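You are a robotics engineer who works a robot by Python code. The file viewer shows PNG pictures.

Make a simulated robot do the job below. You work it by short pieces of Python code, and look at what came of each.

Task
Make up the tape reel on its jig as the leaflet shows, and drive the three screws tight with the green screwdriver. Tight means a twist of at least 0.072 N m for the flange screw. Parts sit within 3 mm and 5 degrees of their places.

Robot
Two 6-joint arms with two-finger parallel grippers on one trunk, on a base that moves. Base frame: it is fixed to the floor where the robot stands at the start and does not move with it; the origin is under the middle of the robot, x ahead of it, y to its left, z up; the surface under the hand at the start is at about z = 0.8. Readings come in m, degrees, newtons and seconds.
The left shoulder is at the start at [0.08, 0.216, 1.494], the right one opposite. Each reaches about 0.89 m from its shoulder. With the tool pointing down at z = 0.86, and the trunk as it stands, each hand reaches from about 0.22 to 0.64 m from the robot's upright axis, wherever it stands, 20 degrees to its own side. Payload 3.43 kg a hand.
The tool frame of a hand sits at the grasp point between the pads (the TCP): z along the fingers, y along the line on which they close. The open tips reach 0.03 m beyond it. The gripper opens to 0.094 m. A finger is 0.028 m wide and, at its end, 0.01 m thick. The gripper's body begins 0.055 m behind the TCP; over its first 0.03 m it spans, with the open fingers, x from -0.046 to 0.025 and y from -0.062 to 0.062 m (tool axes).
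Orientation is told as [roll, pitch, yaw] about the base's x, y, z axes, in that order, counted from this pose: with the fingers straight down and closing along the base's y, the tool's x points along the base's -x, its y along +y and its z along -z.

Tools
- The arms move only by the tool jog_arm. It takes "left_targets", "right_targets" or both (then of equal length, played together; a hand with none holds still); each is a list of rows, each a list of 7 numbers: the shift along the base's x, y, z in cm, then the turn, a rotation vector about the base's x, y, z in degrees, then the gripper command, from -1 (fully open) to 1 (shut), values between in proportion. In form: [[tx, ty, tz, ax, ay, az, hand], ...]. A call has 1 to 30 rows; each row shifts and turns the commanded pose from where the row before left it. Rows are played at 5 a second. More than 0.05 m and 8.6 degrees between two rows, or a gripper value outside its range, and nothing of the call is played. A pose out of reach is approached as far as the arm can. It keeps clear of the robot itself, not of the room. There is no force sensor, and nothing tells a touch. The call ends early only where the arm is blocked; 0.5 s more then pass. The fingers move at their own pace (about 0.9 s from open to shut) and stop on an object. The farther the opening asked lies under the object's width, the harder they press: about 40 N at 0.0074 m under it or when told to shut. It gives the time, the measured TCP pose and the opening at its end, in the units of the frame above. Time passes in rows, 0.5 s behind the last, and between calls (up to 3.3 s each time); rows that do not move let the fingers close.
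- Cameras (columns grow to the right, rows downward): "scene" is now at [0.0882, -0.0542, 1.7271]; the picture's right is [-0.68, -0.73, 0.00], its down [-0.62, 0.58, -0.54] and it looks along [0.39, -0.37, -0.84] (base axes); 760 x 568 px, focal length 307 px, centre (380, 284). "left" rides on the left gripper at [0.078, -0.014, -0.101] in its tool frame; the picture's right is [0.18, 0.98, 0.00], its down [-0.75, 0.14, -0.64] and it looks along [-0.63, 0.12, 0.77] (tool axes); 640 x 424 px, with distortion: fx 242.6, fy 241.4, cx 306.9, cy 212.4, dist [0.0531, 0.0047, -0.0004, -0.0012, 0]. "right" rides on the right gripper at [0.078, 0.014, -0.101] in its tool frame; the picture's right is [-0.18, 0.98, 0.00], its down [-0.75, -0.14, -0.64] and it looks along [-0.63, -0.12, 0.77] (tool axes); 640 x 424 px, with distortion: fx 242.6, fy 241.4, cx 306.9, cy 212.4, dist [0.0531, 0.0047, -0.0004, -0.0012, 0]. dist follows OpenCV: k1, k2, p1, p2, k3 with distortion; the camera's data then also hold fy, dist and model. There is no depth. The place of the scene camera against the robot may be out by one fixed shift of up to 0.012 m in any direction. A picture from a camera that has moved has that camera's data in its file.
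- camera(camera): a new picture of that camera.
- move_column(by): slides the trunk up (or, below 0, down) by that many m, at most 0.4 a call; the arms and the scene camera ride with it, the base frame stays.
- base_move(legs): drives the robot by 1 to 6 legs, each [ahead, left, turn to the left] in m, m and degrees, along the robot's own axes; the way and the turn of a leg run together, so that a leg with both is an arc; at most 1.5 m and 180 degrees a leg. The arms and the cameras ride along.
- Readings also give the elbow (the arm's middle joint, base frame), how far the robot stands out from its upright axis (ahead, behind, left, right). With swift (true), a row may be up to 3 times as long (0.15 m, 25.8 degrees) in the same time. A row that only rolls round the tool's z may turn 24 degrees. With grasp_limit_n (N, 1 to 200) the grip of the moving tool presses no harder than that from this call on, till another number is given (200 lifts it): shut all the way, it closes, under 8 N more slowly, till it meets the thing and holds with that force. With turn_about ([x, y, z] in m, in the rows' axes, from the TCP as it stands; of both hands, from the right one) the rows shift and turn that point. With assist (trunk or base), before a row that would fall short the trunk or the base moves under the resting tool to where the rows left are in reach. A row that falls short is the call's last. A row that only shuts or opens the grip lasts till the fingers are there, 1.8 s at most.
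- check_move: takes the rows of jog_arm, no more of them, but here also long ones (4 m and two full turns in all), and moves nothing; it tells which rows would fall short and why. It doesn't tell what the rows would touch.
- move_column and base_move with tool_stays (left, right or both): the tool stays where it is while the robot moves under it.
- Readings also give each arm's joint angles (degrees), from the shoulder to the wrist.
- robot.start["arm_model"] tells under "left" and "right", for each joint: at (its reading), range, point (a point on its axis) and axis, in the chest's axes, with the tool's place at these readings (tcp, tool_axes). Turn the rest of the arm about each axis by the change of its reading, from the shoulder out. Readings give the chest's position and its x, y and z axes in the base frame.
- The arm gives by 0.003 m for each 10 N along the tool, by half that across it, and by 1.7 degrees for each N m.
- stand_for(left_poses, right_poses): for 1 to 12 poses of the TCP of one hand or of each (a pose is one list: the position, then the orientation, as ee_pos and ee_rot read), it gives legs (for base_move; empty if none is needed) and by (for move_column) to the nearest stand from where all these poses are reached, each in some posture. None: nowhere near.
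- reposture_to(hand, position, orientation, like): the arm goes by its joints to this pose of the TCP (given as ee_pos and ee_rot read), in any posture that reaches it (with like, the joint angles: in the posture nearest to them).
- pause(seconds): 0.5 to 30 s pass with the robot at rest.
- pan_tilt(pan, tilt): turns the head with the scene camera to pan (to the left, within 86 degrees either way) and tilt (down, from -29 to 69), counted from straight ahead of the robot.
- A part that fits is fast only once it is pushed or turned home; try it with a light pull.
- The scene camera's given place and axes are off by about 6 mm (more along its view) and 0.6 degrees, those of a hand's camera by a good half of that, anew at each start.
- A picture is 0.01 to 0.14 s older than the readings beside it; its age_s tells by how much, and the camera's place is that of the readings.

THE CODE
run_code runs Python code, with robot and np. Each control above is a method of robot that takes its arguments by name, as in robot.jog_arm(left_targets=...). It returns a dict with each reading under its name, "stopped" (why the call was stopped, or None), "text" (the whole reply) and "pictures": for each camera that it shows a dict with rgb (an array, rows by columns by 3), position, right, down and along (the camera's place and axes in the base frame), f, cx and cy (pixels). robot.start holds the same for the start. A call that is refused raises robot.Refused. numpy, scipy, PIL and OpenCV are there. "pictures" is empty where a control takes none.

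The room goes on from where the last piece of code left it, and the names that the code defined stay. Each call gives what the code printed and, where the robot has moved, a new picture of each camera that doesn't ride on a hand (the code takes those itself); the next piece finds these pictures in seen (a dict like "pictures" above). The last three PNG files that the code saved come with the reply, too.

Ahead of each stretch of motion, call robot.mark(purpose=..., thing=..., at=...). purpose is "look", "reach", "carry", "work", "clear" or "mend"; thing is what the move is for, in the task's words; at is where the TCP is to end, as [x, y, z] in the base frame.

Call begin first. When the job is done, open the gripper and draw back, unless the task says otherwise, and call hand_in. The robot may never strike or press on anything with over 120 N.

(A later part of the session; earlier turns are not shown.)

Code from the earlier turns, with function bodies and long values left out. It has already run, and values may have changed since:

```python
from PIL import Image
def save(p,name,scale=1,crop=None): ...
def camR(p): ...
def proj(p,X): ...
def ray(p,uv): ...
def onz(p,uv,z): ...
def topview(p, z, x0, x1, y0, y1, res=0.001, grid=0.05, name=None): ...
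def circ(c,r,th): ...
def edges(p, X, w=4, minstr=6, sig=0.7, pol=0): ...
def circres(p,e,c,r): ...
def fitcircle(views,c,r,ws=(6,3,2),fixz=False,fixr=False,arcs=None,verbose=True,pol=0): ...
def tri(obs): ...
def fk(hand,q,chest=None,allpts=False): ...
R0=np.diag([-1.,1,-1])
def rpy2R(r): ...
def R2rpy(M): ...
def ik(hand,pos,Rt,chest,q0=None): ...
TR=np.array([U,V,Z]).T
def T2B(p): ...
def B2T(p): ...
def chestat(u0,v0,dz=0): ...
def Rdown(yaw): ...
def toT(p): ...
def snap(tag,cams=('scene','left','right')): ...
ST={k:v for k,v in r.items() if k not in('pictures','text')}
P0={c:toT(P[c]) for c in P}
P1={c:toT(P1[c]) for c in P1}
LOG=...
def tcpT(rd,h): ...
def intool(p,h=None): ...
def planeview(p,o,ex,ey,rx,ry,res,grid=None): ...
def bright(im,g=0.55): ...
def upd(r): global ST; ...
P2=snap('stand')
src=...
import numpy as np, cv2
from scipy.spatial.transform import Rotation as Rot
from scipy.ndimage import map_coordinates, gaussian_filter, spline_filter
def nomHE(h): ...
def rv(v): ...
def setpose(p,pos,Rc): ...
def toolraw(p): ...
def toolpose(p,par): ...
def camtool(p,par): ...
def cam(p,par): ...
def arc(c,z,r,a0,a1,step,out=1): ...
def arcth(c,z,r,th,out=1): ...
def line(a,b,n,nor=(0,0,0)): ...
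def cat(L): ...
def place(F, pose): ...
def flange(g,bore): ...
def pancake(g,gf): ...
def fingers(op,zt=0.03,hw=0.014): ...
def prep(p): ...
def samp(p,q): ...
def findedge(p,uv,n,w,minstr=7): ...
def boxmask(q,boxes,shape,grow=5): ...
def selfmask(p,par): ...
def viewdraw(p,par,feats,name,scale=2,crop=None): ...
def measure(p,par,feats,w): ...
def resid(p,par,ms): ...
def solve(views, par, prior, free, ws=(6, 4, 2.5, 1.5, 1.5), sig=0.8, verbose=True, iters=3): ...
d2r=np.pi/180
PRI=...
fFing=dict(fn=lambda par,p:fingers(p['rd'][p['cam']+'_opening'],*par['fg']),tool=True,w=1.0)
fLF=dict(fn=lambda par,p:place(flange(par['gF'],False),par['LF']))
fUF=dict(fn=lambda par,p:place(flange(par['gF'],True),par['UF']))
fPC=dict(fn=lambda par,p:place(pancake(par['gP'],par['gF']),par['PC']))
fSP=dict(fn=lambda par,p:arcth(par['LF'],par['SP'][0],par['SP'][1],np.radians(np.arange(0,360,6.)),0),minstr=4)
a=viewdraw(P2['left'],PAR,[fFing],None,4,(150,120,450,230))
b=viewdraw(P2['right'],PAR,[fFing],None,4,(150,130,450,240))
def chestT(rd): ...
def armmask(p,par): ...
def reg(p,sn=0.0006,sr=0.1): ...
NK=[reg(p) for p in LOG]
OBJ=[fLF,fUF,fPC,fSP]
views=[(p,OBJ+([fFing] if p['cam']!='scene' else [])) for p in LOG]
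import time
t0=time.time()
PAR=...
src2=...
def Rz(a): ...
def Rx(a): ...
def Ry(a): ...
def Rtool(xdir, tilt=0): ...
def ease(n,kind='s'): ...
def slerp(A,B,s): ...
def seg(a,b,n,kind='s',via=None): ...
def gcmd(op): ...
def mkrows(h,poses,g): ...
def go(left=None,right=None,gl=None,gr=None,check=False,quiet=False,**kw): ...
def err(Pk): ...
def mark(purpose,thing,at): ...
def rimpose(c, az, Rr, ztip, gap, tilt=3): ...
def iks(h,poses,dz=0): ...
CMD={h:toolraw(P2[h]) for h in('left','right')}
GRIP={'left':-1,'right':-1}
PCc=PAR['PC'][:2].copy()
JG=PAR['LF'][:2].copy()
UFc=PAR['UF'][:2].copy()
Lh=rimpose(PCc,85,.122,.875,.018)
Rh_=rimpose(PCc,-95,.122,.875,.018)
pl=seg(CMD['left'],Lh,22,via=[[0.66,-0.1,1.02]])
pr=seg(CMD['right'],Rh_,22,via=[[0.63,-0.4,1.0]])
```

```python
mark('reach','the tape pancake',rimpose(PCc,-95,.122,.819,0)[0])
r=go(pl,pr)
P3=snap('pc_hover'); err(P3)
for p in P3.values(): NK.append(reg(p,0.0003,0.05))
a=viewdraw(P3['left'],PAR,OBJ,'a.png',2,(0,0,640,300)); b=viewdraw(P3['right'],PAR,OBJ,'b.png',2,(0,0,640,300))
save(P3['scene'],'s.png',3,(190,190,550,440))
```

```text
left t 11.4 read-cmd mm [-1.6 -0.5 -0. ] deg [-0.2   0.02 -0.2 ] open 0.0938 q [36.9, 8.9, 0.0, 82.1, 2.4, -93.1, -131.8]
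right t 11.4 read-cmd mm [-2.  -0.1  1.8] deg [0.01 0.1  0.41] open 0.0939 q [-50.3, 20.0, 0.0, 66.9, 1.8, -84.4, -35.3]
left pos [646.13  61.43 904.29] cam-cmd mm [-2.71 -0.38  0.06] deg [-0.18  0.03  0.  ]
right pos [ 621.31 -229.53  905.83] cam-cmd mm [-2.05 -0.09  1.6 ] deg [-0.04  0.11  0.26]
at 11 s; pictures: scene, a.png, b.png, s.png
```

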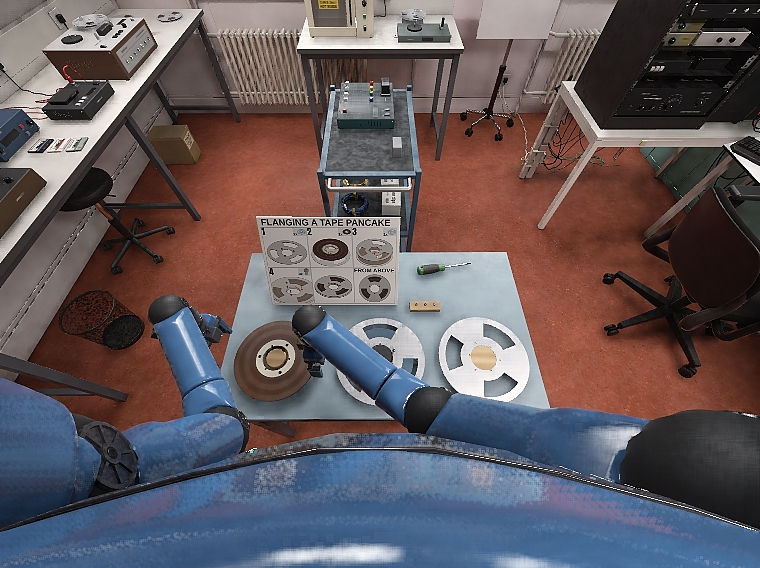

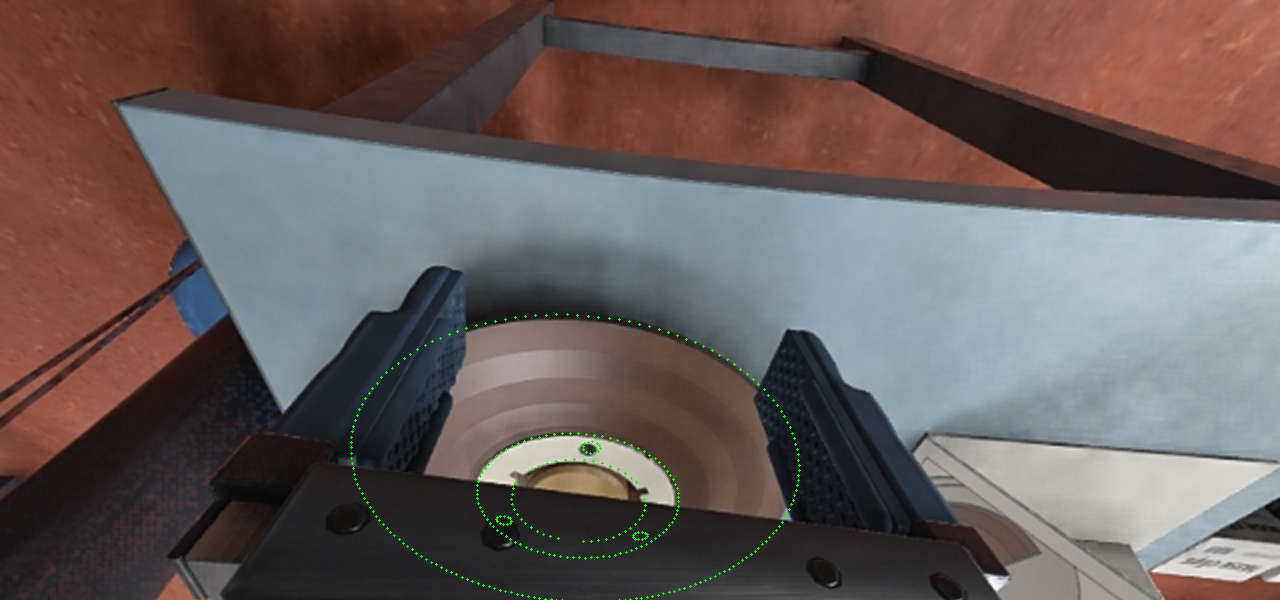

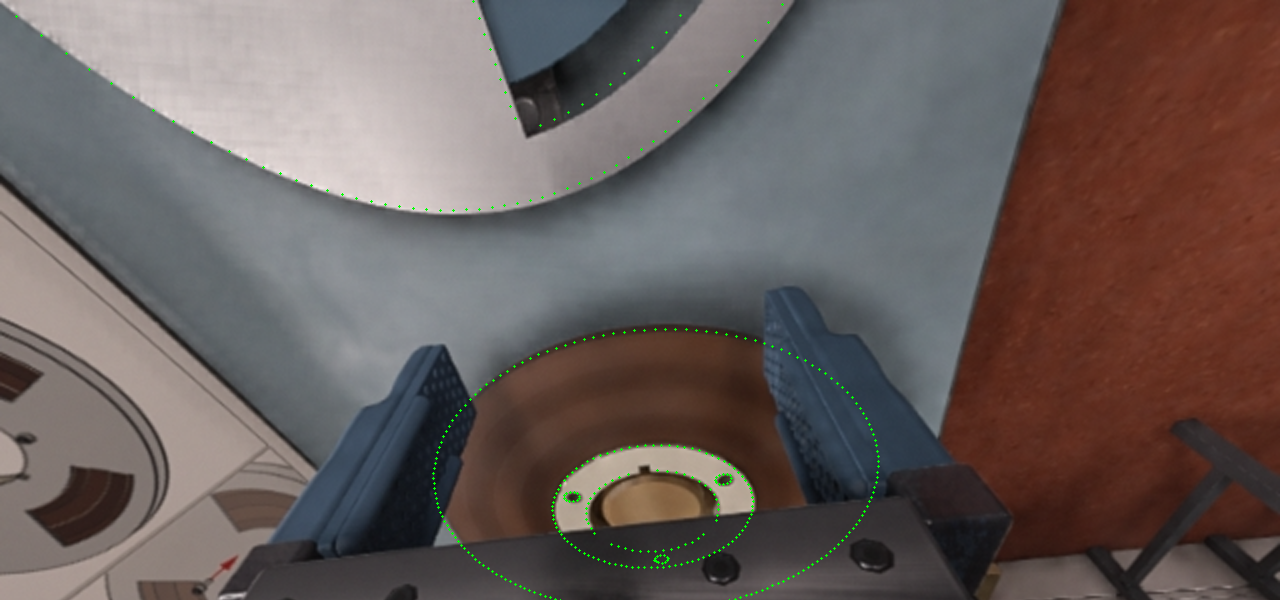

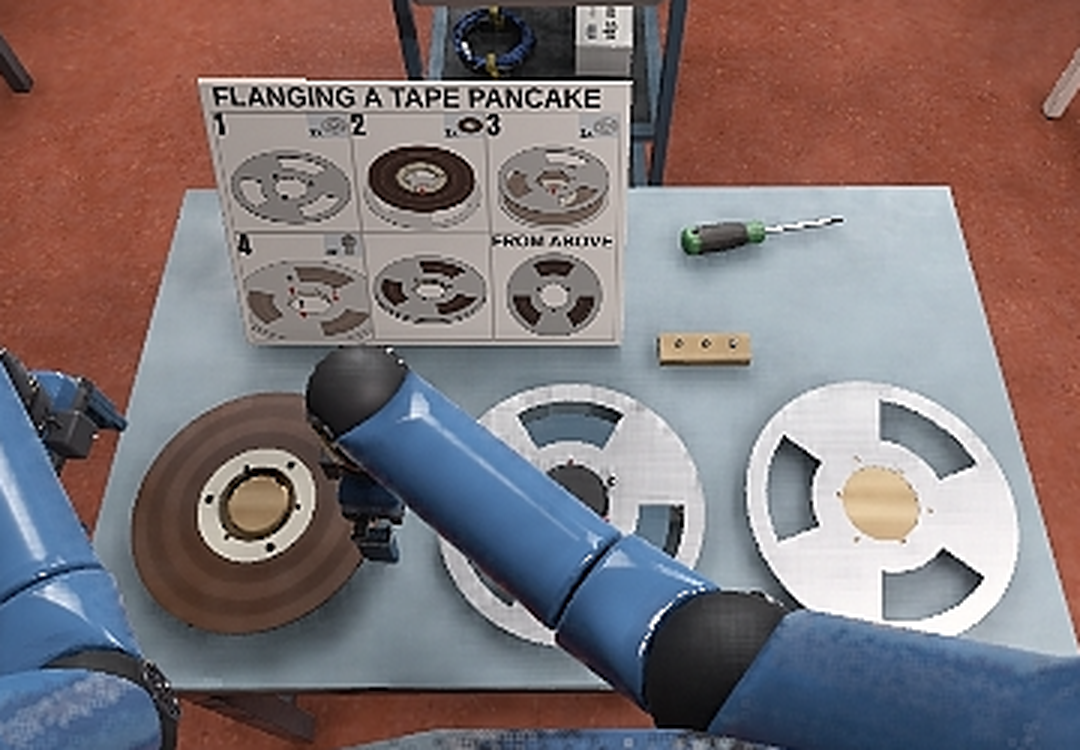

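```python
for p in LOG[:9]: PRI['n_%s_%s'%(p['tag'],p['cam'])]=(0,[.0004]*3+[.06*d2r]*3)
PAR['b_stand']=np.zeros(6); PRI['b_stand']=(0,[.0005,.0005,.0003,.05*d2r,.05*d2r,.05*d2r])
PAR['gF'][6]=abs(PAR['gF'][6])
def fingv(p): return [fFing] if p['cam']!='scene' else []
views=[(p,OBJ+fingv(p)) for p in LOG]
PAR=solve(views,PAR,PRI,['he_left','he_right','he_scene','gF','gP','LF','UF','PC','b_start','b_mid','b_stand']+NK,ws=(3,2,1.5,1.5),iters=2,verbose=2)
err(P3); print(ST['chest position'],ST['chest axes'],ST['robot x, y, heading'])
for h in('left','right'):
    p,M=fk(h,ST[h+'_joint angles'],chestT(ST)); print(np.round(p*1000,1))
save(P3['left'],'a.png',8,(220,145,380,260)); save(P3['right'],'b.png',8,(240,150,400,265))
```

```text
start/s:280,0.10 mid/s:597,0.10 start/l:164,0.10 mid/l:604,0.10 start/r:394,0.10 mid/r:260,0.09 stand/s:495,0.10 stand/l:137,0.10 stand/r:199,0.10 pc_hover/s:490,0.10 pc_hover/l:103,0.19 pc_hover/r:174,0.11
he_left [-3.87, -1.53, 1.47, 2.01, -3.18, -0.04] +- [0.27, 0.2, 0.2, 1.09, 1.6, 1.03]
he_right [-0.12, 3.61, 3.45, 10.36, 3.5, -1.41] +- [0.22, 0.18, 0.19, 0.98, 1.37, 0.99]
he_scene [1.27, 10.45, 5.37, 4.65, -4.91, -2.25] +- [1.59, 2.47, 0.75, 2.55, 1.62, 0.95]
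gF [133.59, 67.96, 113.71, 521.79, 37.93, 47.93, 2.58] +- [0.13, 0.12, 0.13, 0.86, 0.09, 0.14, 0.22]
gP [121.91, 2.79, 57.02, 4.28] +- [0.18, 0.27, 0.09, 0.1]
LF [635.17, -393.23, 817.1, -0.07] +- [0.32, 0.29, 0.35, 1.44]
UF [635.45, -703.47, 818.85, -697.6] +- [0.52, 0.41, 0.38, 1.47]
PC [634.73, -83.87, 828.71, 436.87] +- [0.26, 0.31, 0.31, 3.4]
b_start [-0.77, -0.4, -0.27, -0.43, -0.3, -2.94] +- [0.55, 0.46, 0.35, 0.77, 0.82, 1.41]
b_mid [-0.56, 1.48, 0.09, 0.02, -0.41, -0.68] +- [0.5, 0.47, 0.32, 0.7, 0.8, 1.04]
b_stand [-0.26, 0.52, 0.04, -0.4, 0.02, 0.31] +- [0.39, 0.38, 0.27, 0.76, 0.84, 0.73]
n_start_scene [-0.06, 0.17, -0.04, 1.09, 0.5, 0.61] +- [0.39, 0.38, 0.39, 0.78, 0.68, 0.96]
n_mid_scene [0.07, -0.13, -0.02, -0.89, -0.48, -0.41] +- [0.38, 0.38, 0.36, 0.69, 0.67, 0.81]
n_start_left [-0.08, -0.14, 0.16, -0.4, -0.21, -0.19] +- [0.36, 0.36, 0.37, 0.97, 0.98, 0.99]
n_mid_left [0.02, 0.04, 0.07, -0.06, -0.56, 0.48] +- [0.34, 0.34, 0.3, 0.9, 0.96, 0.86]
n_start_right [0.13, -0.03, -0.29, -0.75, -0.25, -0.37] +- [0.35, 0.35, 0.32, 0.89, 0.96, 0.99]
n_mid_right [-0.1, 0.11, 0.01, 0.4, 0.17, -0.12] +- [0.35, 0.35, 0.34, 0.88, 0.95, 0.87]
n_stand_scene [0.05, -0.04, 0.01, -0.14, -0.33, -0.21] +- [0.38, 0.38, 0.37, 0.67, 0.66, 0.8]
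n_stand_left [-0.22, 0.3, -0.1, 0.23, 0.25, 0.16] +- [0.33, 0.32, 0.36, 0.96, 0.99, 0.89]
n_stand_right [-0.01, 0.07, 0.16, 0.15, 0.02, 0.08] +- [0.35, 0.34, 0.35, 0.94, 0.99, 0.97]
n_pc_hover_scene [-0.01, 0.02, 0.01, 0.12, -0.02, -0.02] +- [0.29, 0.29, 0.28, 0.61, 0.61, 0.71]
n_pc_hover_left [0.09, 0.2, -0.17, 0.27, -0.09, 0.05] +- [0.26, 0.29, 0.29, 0.86, 0.87, 0.85]
n_pc_hover_right [0.02, -0.41, 0.16, 0.05, -0.06, 0.19] +- [0.24, 0.26, 0.26, 0.84, 0.85, 0.78]
left pos [646.22  61.63 904.12] cam-cmd mm [-2.62 -0.17 -0.11] deg [-0.17  0.02  0.01]
right pos [ 621.33 -229.94  905.99] cam-cmd mm [-2.03 -0.51  1.76] deg [-0.03  0.1   0.27]
[0.0878, -0.4472, 1.4932] [[0.9361, -0.3517, -0.0002], [0.3517, 0.9361, -0.0002], [0.0002, 0.0001, 1.0]] [0.0879, -0.4482, -20.6]
[646.9  62.1 904.8]
[ 622.2 -228.8  906.7]
at 11 s; pictures: a.png, b.png
```

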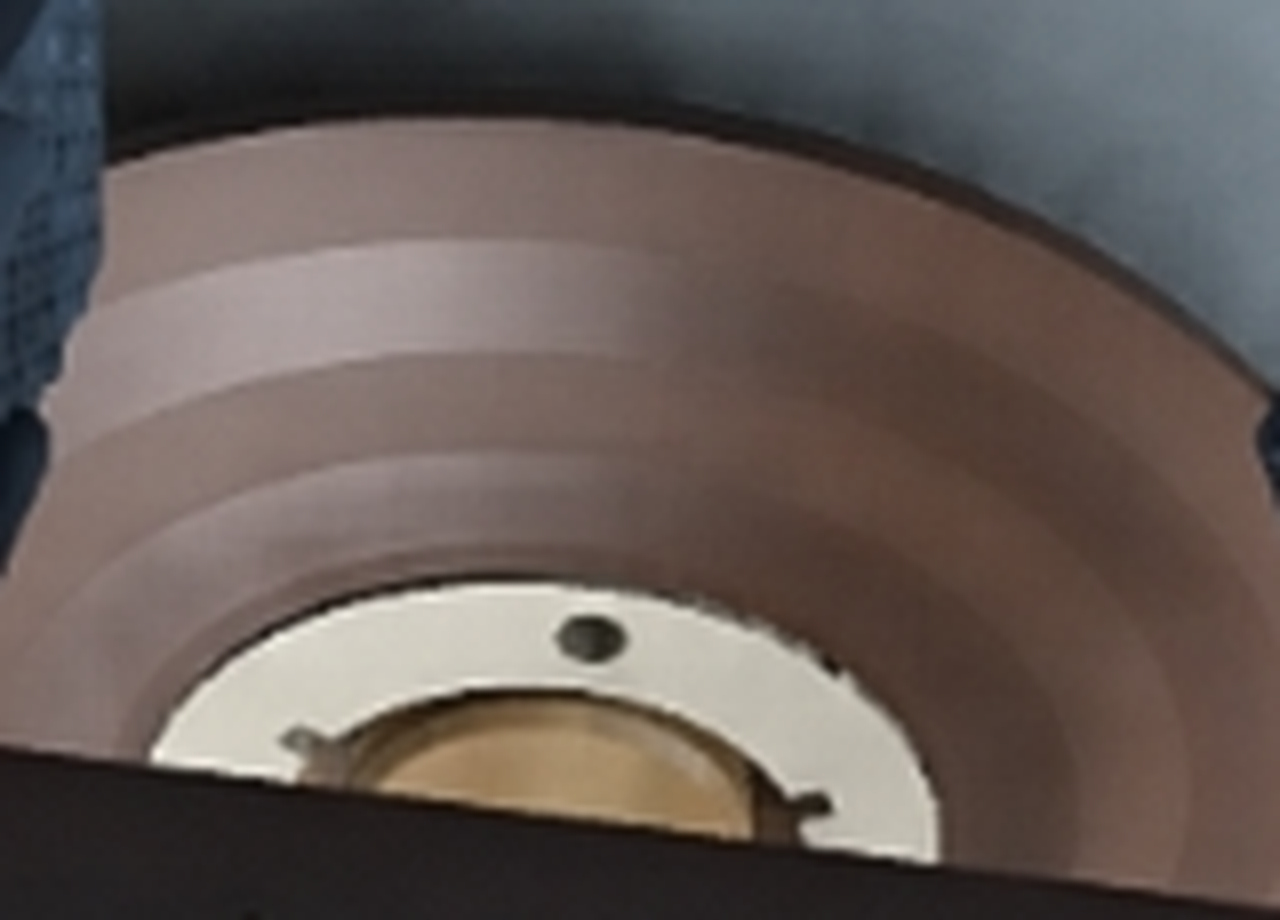

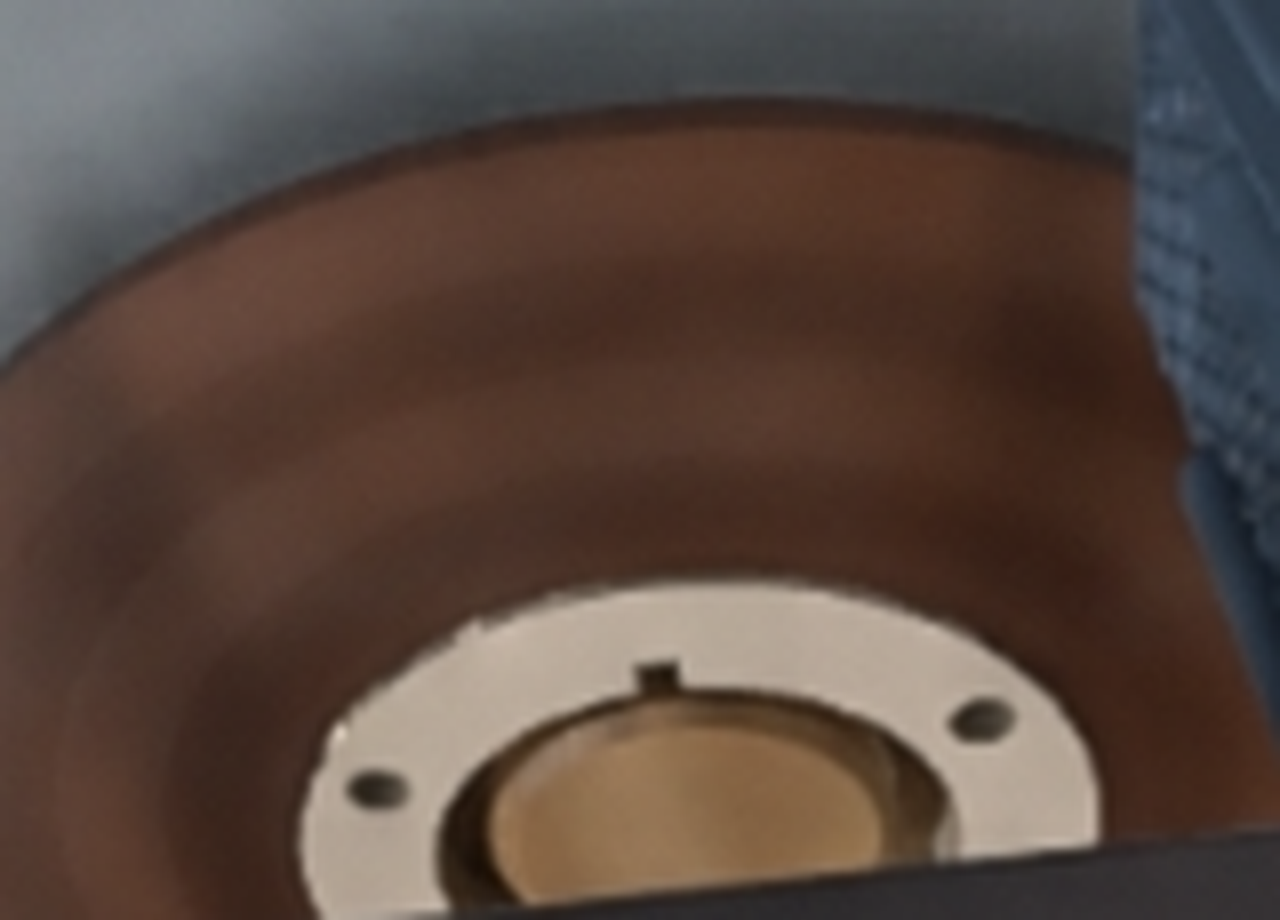

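```python
def rebase(Pk):
    for h in('left','right'):
        if h in Pk: CMD[h]=toolpose(Pk[h],PAR)
rebase(P3)
PCc=PAR['PC'][:2].copy(); JG=PAR['LF'][:2].copy(); UFc=PAR['UF'][:2].copy()
def rimpath(h,az):
    a=rimpose(PCc,az,.122,.819,.004); b=rimpose(PCc,az,.122,.819,-.0035)
    return seg(CMD[h],a,7,via=[rimpose(PCc,az,.122,.825,.012)[0]])+seg(a,b,4)
mark('reach','the tape pancake',rimpose(PCc,-95,.122,.819,-.0035)[0])
r=go(rimpath('left',85),rimpath('right',-95))
P4=snap('pc_grip'); err(P4)
for p in P4.values(): NK.append(reg(p,0.0003,0.05))
a=viewdraw(P4['left'],PAR,OBJ+[fFing],None,3,(120,100,520,280)); b=viewdraw(P4['right'],PAR,OBJ+[fFing],None,3,(120,100,520,280))
Image.fromarray(np.vstack([a,b])).save('a.png')
```

```text
left t 13.8 read-cmd mm [0.4 3.1 1.5] deg [ 0.1  -0.01 -0.3 ] open 0.0938 q [34.6, 8.8, 0.0, 72.1, 2.2, -82.6, -130.0]
right t 13.8 read-cmd mm [ 0.3 -2.2 -0.2] deg [-0.2   0.02 -0.  ] open 0.0939 q [-51.6, 27.9, 0.0, 43.1, 1.6, -68.7, -34.0]
left pos [646.26  44.06 849.56] cam-cmd mm [0.66 3.73 1.33] deg [ 0.25 -0.07 -0.12]
right pos [ 622.54 -210.76  846.39] cam-cmd mm [-1.33 -2.68 -1.83] deg [-0.36  0.04 -0.08]
at 14 s; pictures: scene, a.png
```

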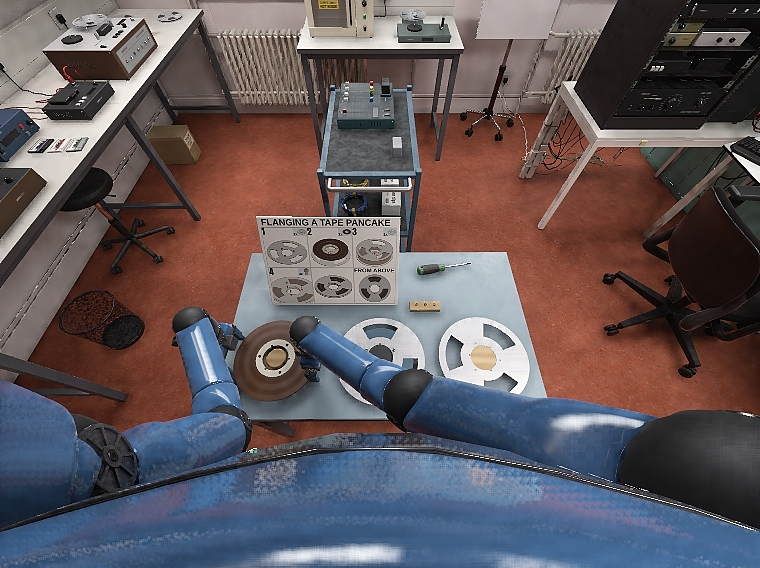

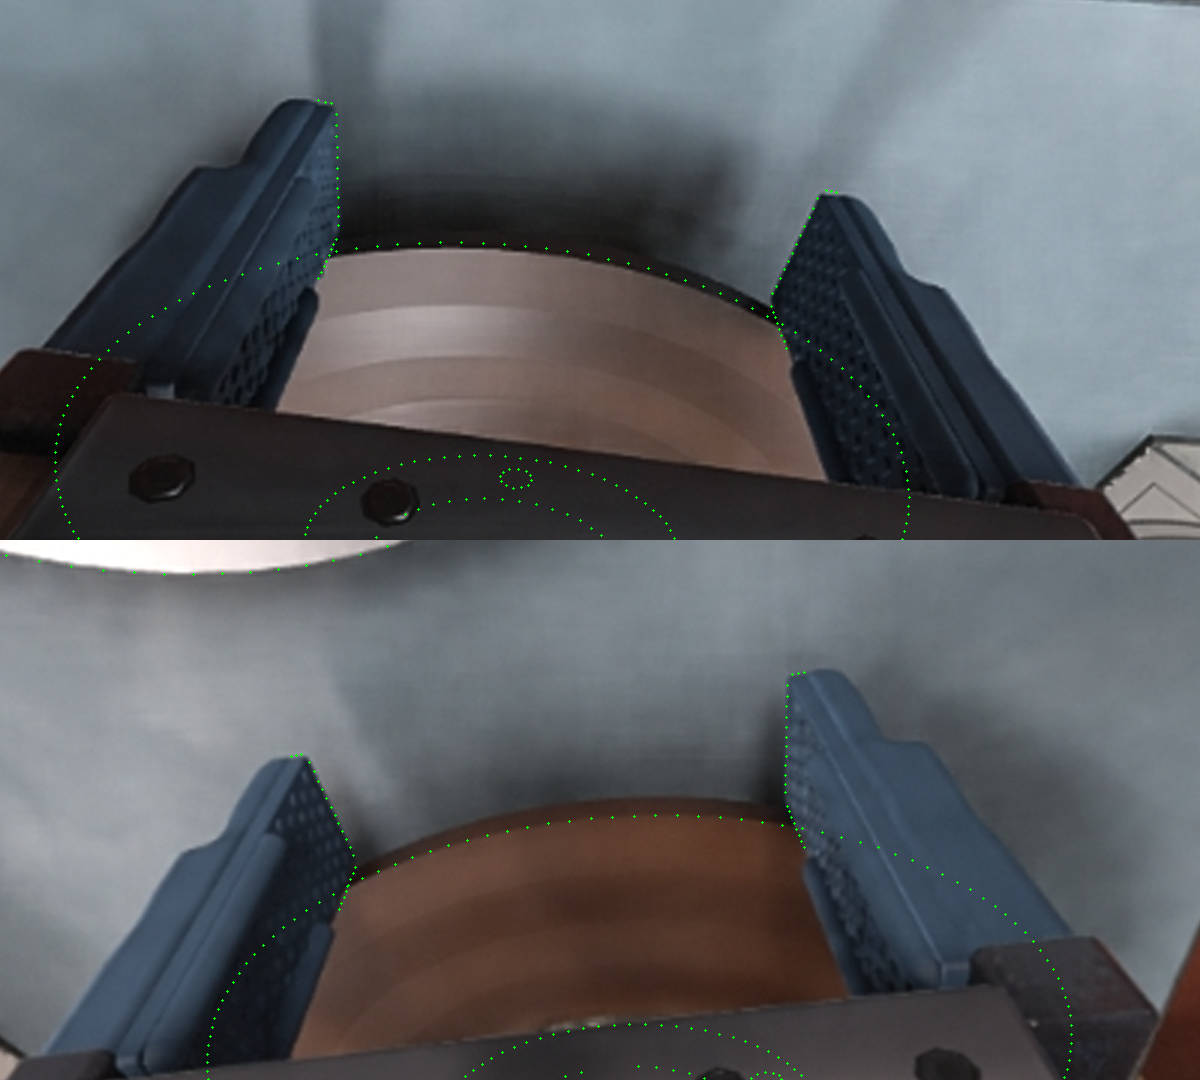

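```python
def objpath(c0,a0,c1,a1,n,via=None,kind='s'):
    # move both commanded hand poses rigidly with an object going from (c0,a0) to (c1,a1)
    ob=seg((np.array(c0,float),Rz(a0)),(np.array(c1,float),Rz(a1)),n,kind,via); out={}
    for h in('left','right'):
        p,M=CMD[h]; pl_=Rz(a0).T@(p-np.array(c0,float)); Ml=Rz(a0).T@M
        out[h]=[(c+A@pl_,A@Ml) for c,A in ob]
    return out['left'],out['right']
mark('carry','the tape pancake',CMD['right'][0]+[0,0,0.038])
r=go(*objpath([*PCc,0],0,[*PCc,0.038],0,8))
P5=snap('pc_lift'); err(P5)
for p in P5.values(): NK.append(reg(p,0.0003,0.05))
pp=dict(PAR); pp['PC']=PAR['PC']+[0,0,0.038,0]
a=viewdraw(P5['left'],pp,OBJ+[fFing],None,3,(120,100,520,280)); b=viewdraw(P5['right'],pp,OBJ+[fFing],None,3,(120,100,520,280))
Image.fromarray(np.vstack([a,b])).save('a.png')
viewdraw(P5['scene'],pp,OBJ,'b.png',5,(200,290,440,420));
```

```text
left t 15.9 read-cmd mm [ 1.7  2.4 -0.3] deg [ 0.4  -0.04 -0.3 ] open 0.0938 q [34.4, 7.3, 0.0, 80.8, 2.0, -89.8, -129.6]
right t 15.9 read-cmd mm [-0.2 -3.2 -5. ] deg [-0.5   0.04 -0.1 ] open 0.0939 q [-51.6, 24.6, 0.0, 55.4, 1.4, -78.0, -33.6]
left pos [645.92  42.03 884.42] cam-cmd mm [ 0.32  1.7  -1.81] deg [ 0.41  0.08 -0.31]
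right pos [ 623.86 -210.84  882.59] cam-cmd mm [-0.01 -2.76 -3.63] deg [-0.62  0.14 -0.18]
at 16 s; pictures: scene, a.png, b.png
```

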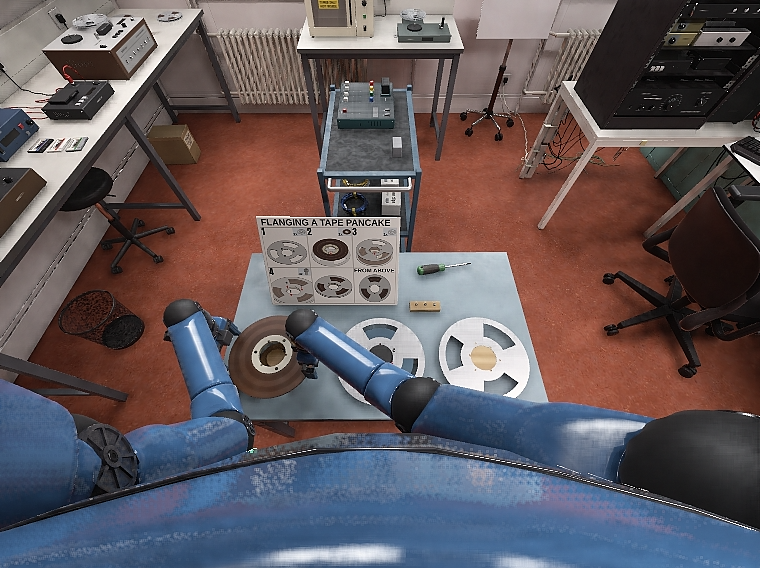

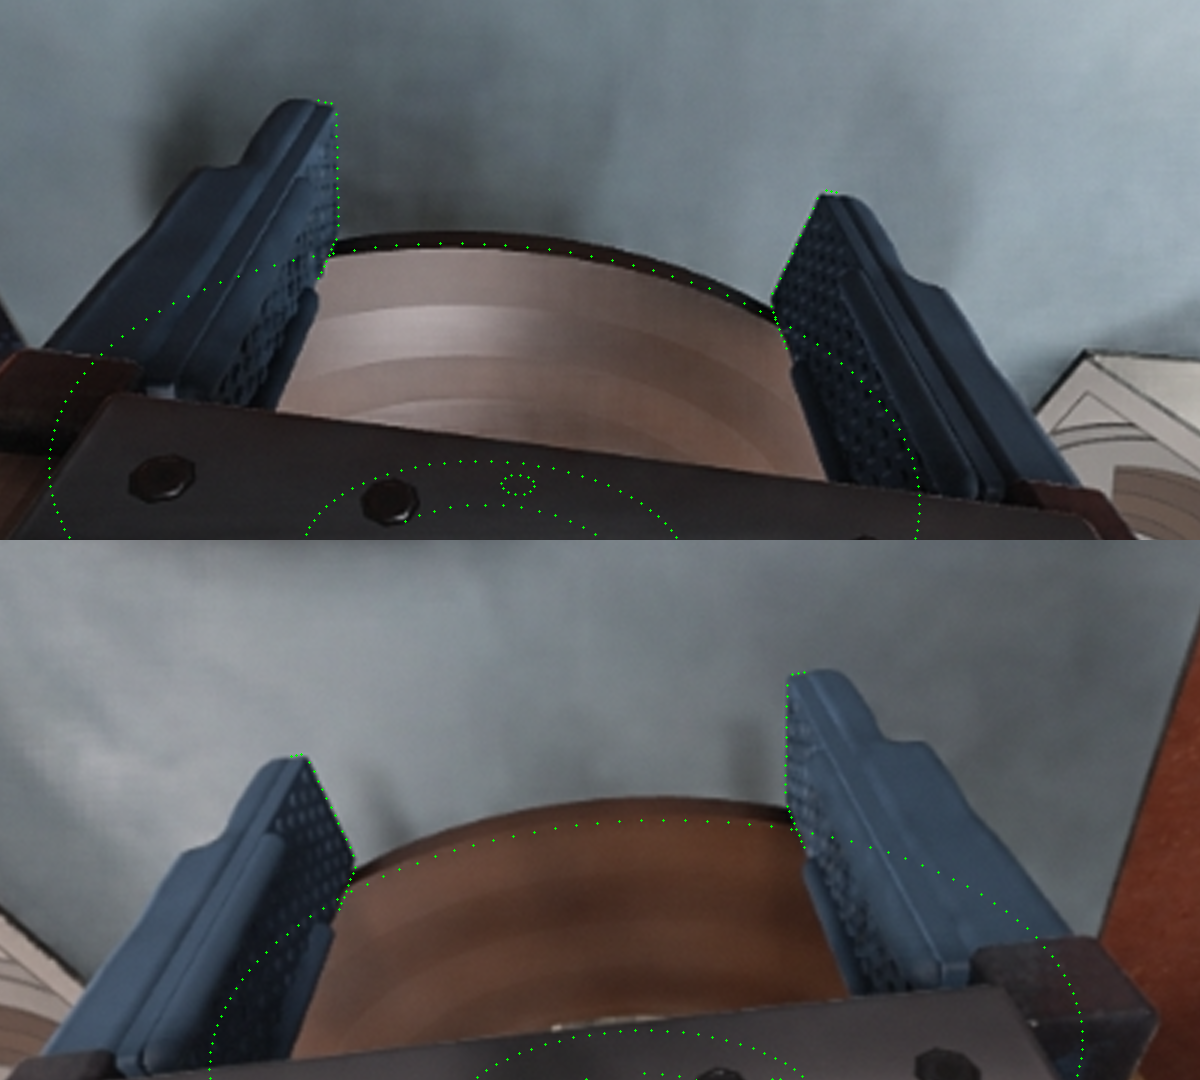

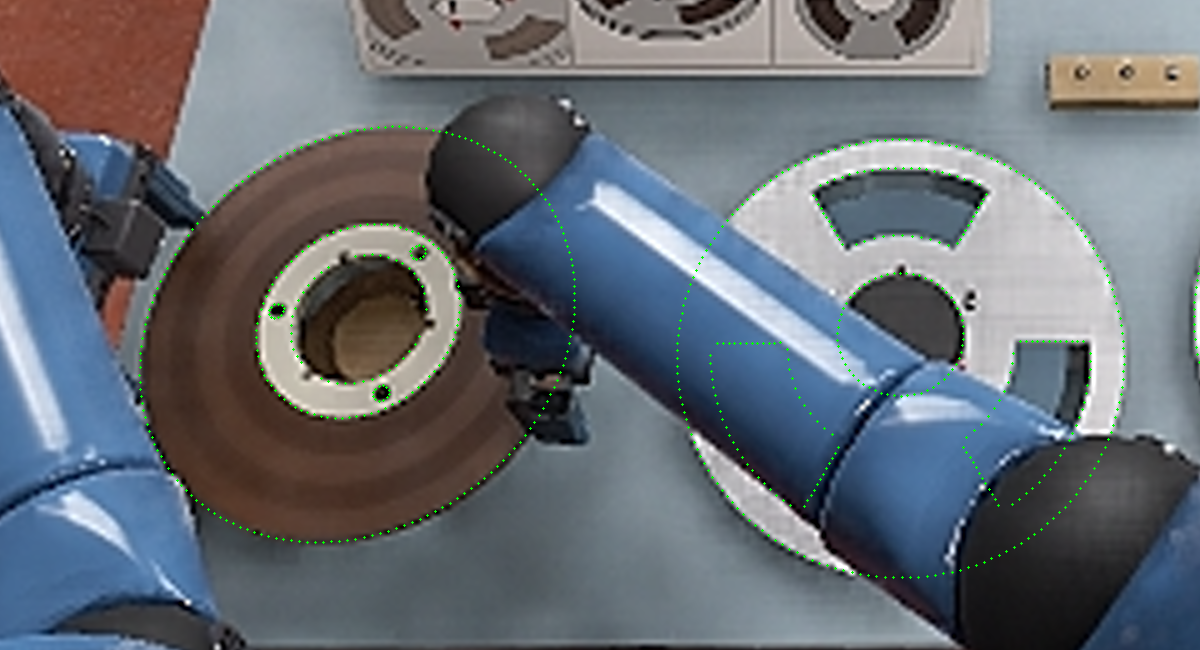

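```python
a=viewdraw(P1['left'],PAR,[],None,10,(275,45,375,150)); 
fT=dict(fn=lambda par,p:arcth(par['LF'],par['ST'][0],par['ST'][1],np.radians(np.arange(0,360,6.)),0),minstr=3)
PAR['ST']=np.array([0.841,0.0325]); PRI['ST']=(PAR['ST'].copy(),0.05)
pp=solve([(P1['left'],[fT]),(P0['right'],[fT])],PAR,PRI,['ST'],ws=(2,1.5,1))
a=viewdraw(P1['left'],pp,[fT],None,8,(275,45,375,150)); b=viewdraw(P0['right'],pp,[fT],None,8,(155,95,255,200))
Image.fromarray(bright(np.hstack([a,b]),0.7)).save('a.png')
pl,pr=objpath([*PCc,0.038],25.03,[*JG,0.038],0,20,via=[[0.635,-0.24,0.05]])
go(pl,pr,check=True)
```

```text
mid/l:42,0.29 start/r:39,0.12
ST [839.16, 33.6] +- [0.39, 0.14]
max step [(np.float64(2.53), np.float64(1.91), 20), (np.float64(2.28), np.float64(1.91), 20)]
every row is in reach
at 16 s; pictures: scene, a.png
```

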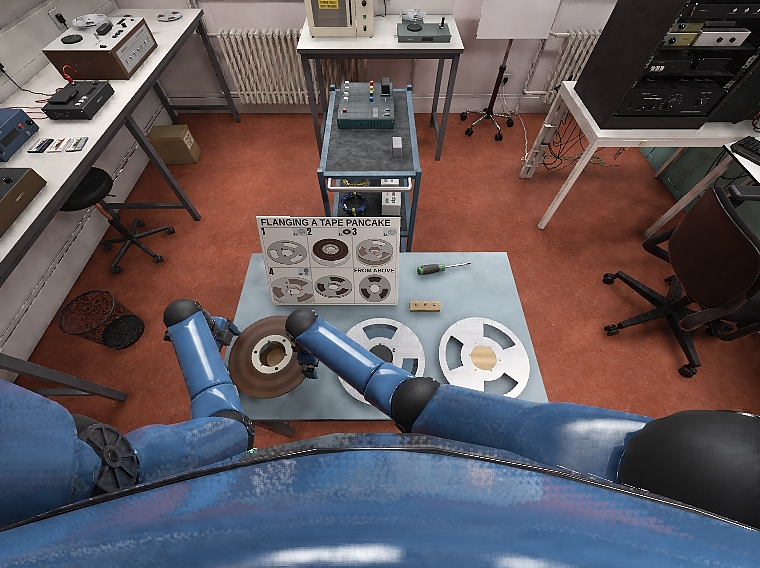

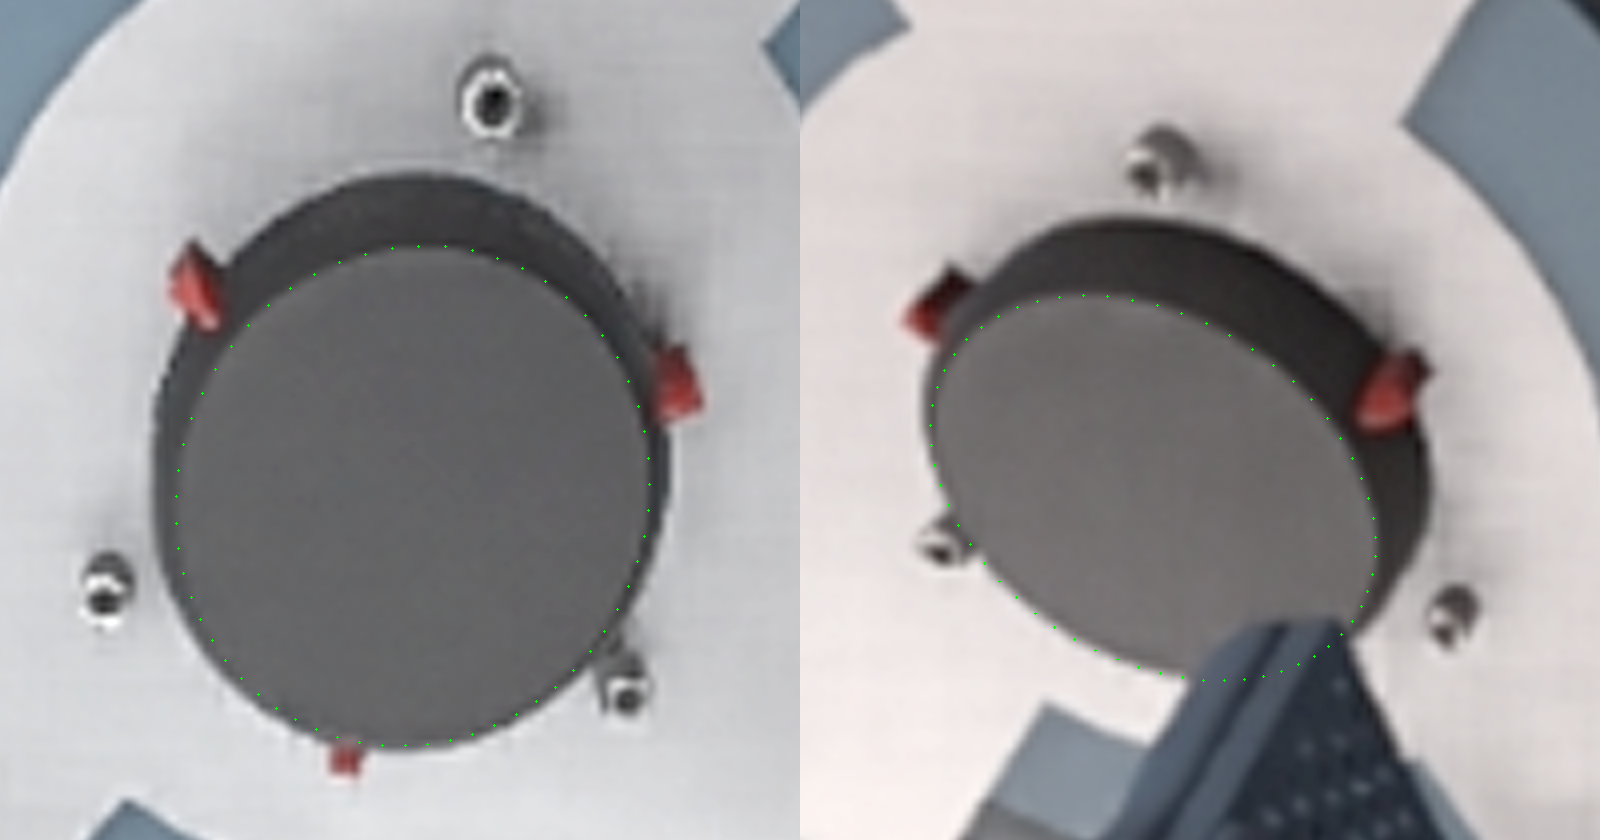

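```python
pl,pr=objpath([*PCc,0.038],25.03,[*JG,0.032],0,22,via=[[0.635,-0.19,0.046],[0.635,-0.36,0.046]])
mark('carry','the tape pancake',pr[-1][0])
r=go(pl,pr)
P6=snap('pc_over'); err(P6)
for p in P6.values(): NK.append(reg(p,0.0003,0.05))
pp=dict(PAR); pp['PC']=np.array([*JG,PAR['PC'][2]+0.030,0])
a=viewdraw(P6['left'],pp,OBJ+[fFing],None,3,(120,80,520,280)); b=viewdraw(P6['right'],pp,OBJ+[fFing],None,3,(120,80,520,280))
Image.fromarray(np.vstack([a,b])).save('a.png')
viewdraw(P6['scene'],pp,OBJ,'b.png',8,(310,300,450,420));
```

```text
left t 20.5 read-cmd mm [ 0.4 -0.1 -0.1] deg [ 0.09 -0.05 -0.37] open 0.0938 q [-14.9, 7.4, 0.0, 79.6, 2.8, -87.7, -105.4]
right t 20.5 read-cmd mm [ 0.3  0.3 -0.2] deg [ 0.17 -0.1  -0.17] open 0.0939 q [-20.7, -13.6, 0.0, 101.6, 2.0, -85.6, -39.4]
left pos [ 697.06 -286.21  880.05] cam-cmd mm [-0.51 -0.92 -0.17] deg [ 0.05 -0.2  -0.29]
right pos [ 572.86 -499.94  880.01] cam-cmd mm [ 0.09  1.23 -0.21] deg [ 0.12  0.04 -0.01]
at 21 s; pictures: scene, a.png, b.png
```

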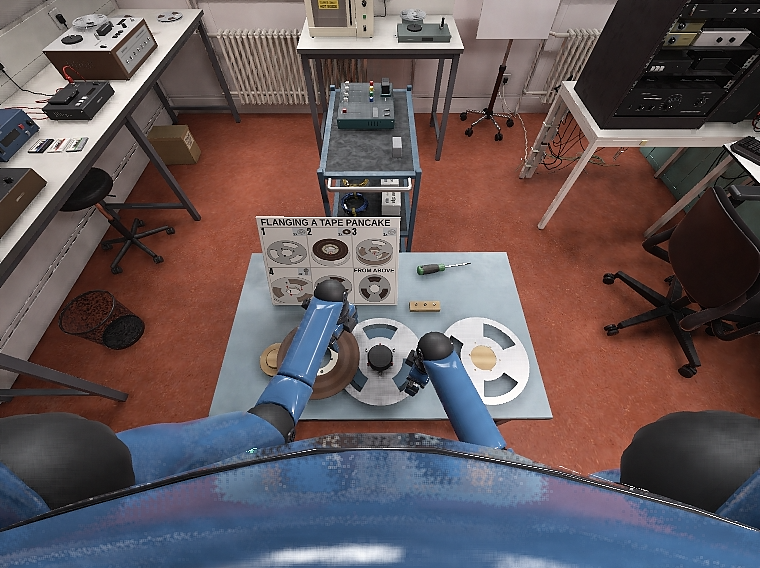

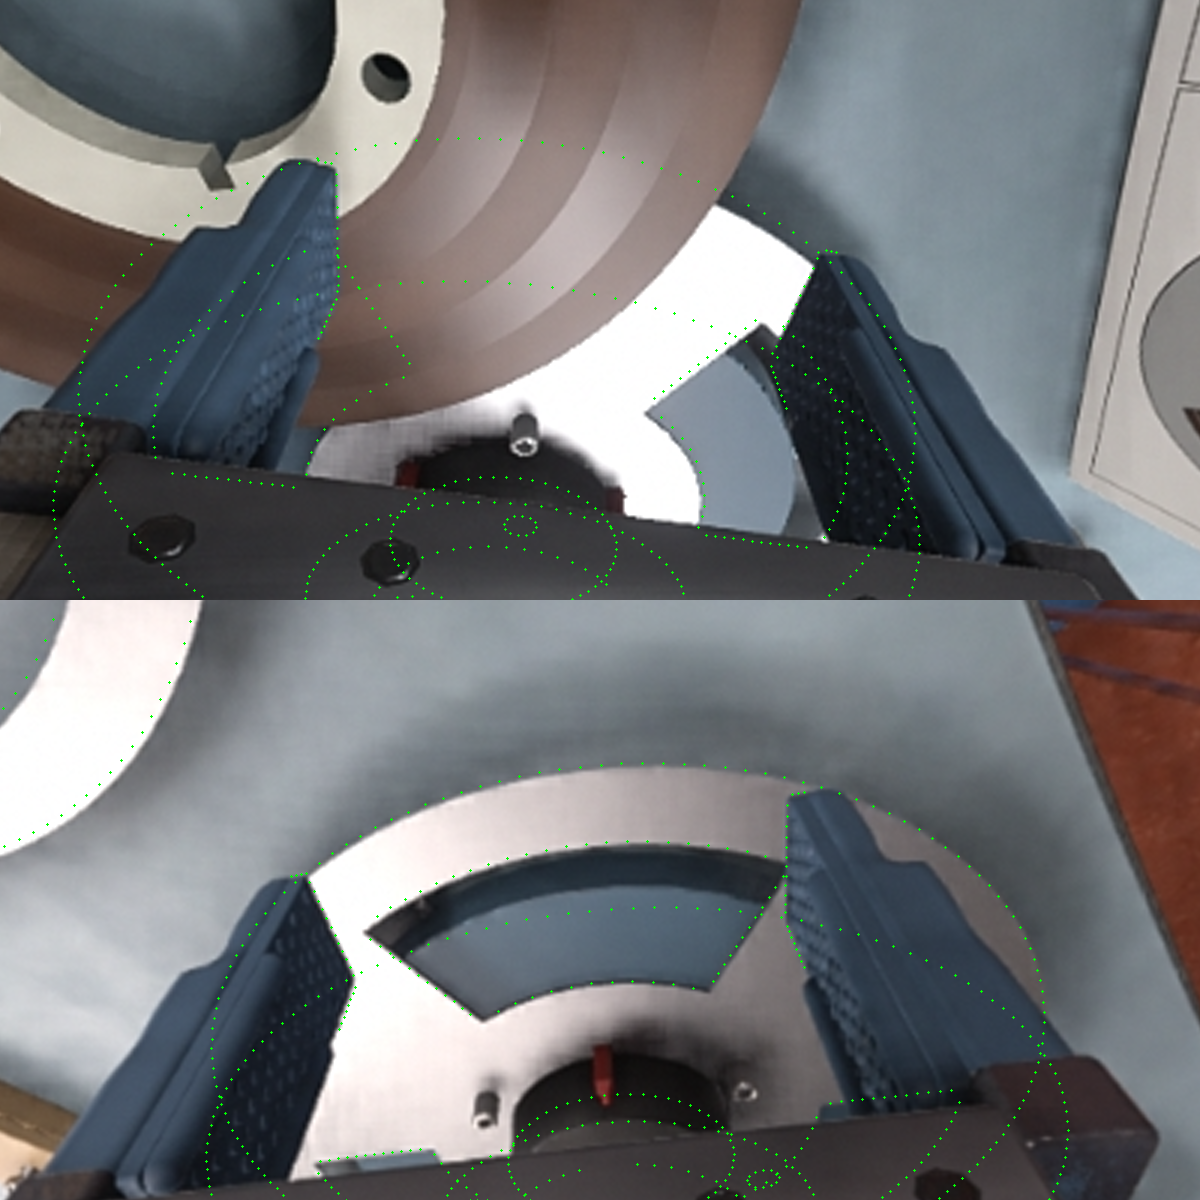

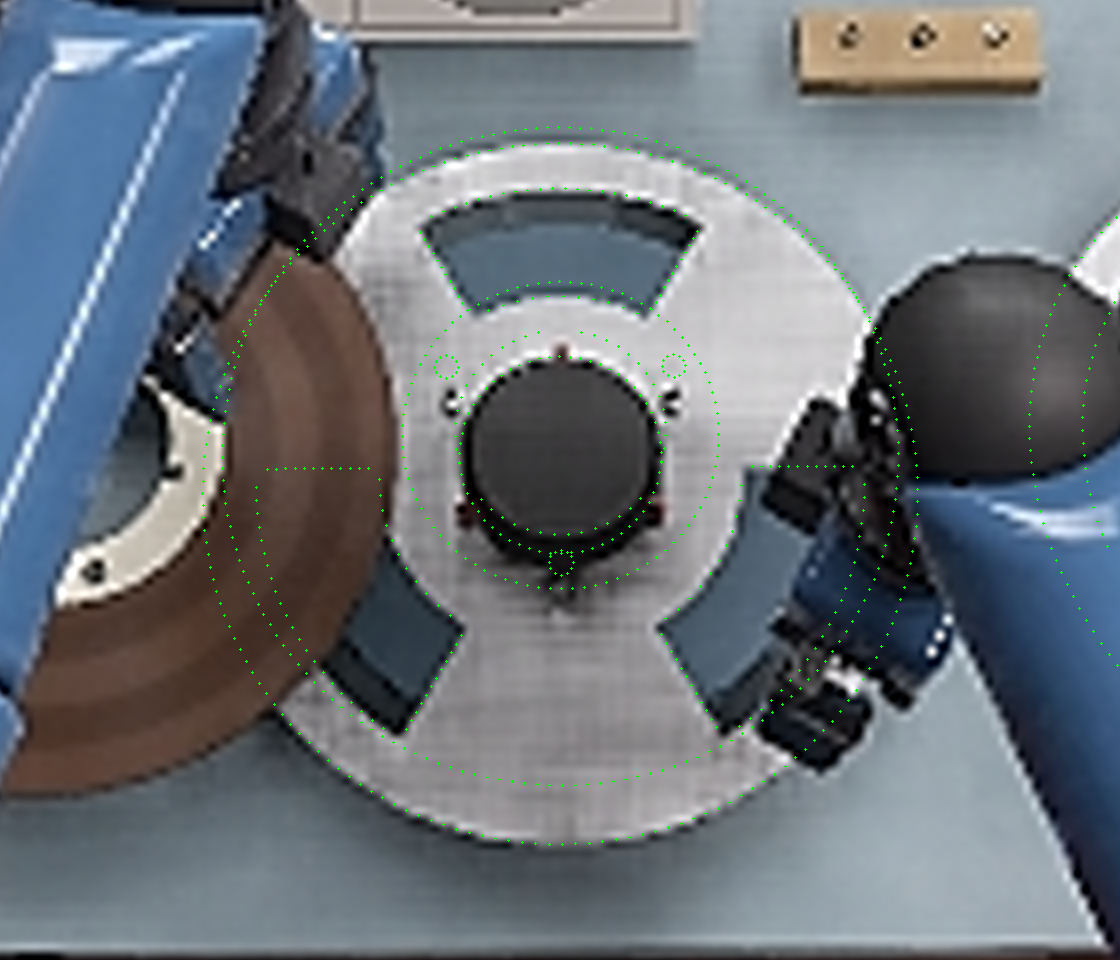

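```python
save(P6['left'],'a.png',2.5,(0,0,640,300))
save(P6['scene'],'b.png',6,(240,290,440,420))
PAR['PT']=np.array([0.635,-0.213,0.835,15*d2r,0,0]); PRI['PT']=(PAR['PT'].copy(),[.05,.05,.05,1,.2,.2])
topview(P6['left'],0.833,0.52,0.78,-0.36,-0.08,0.0003,0.02,'c.png');
```

```text
at 21 s; pictures: a.png, b.png, c.png
```

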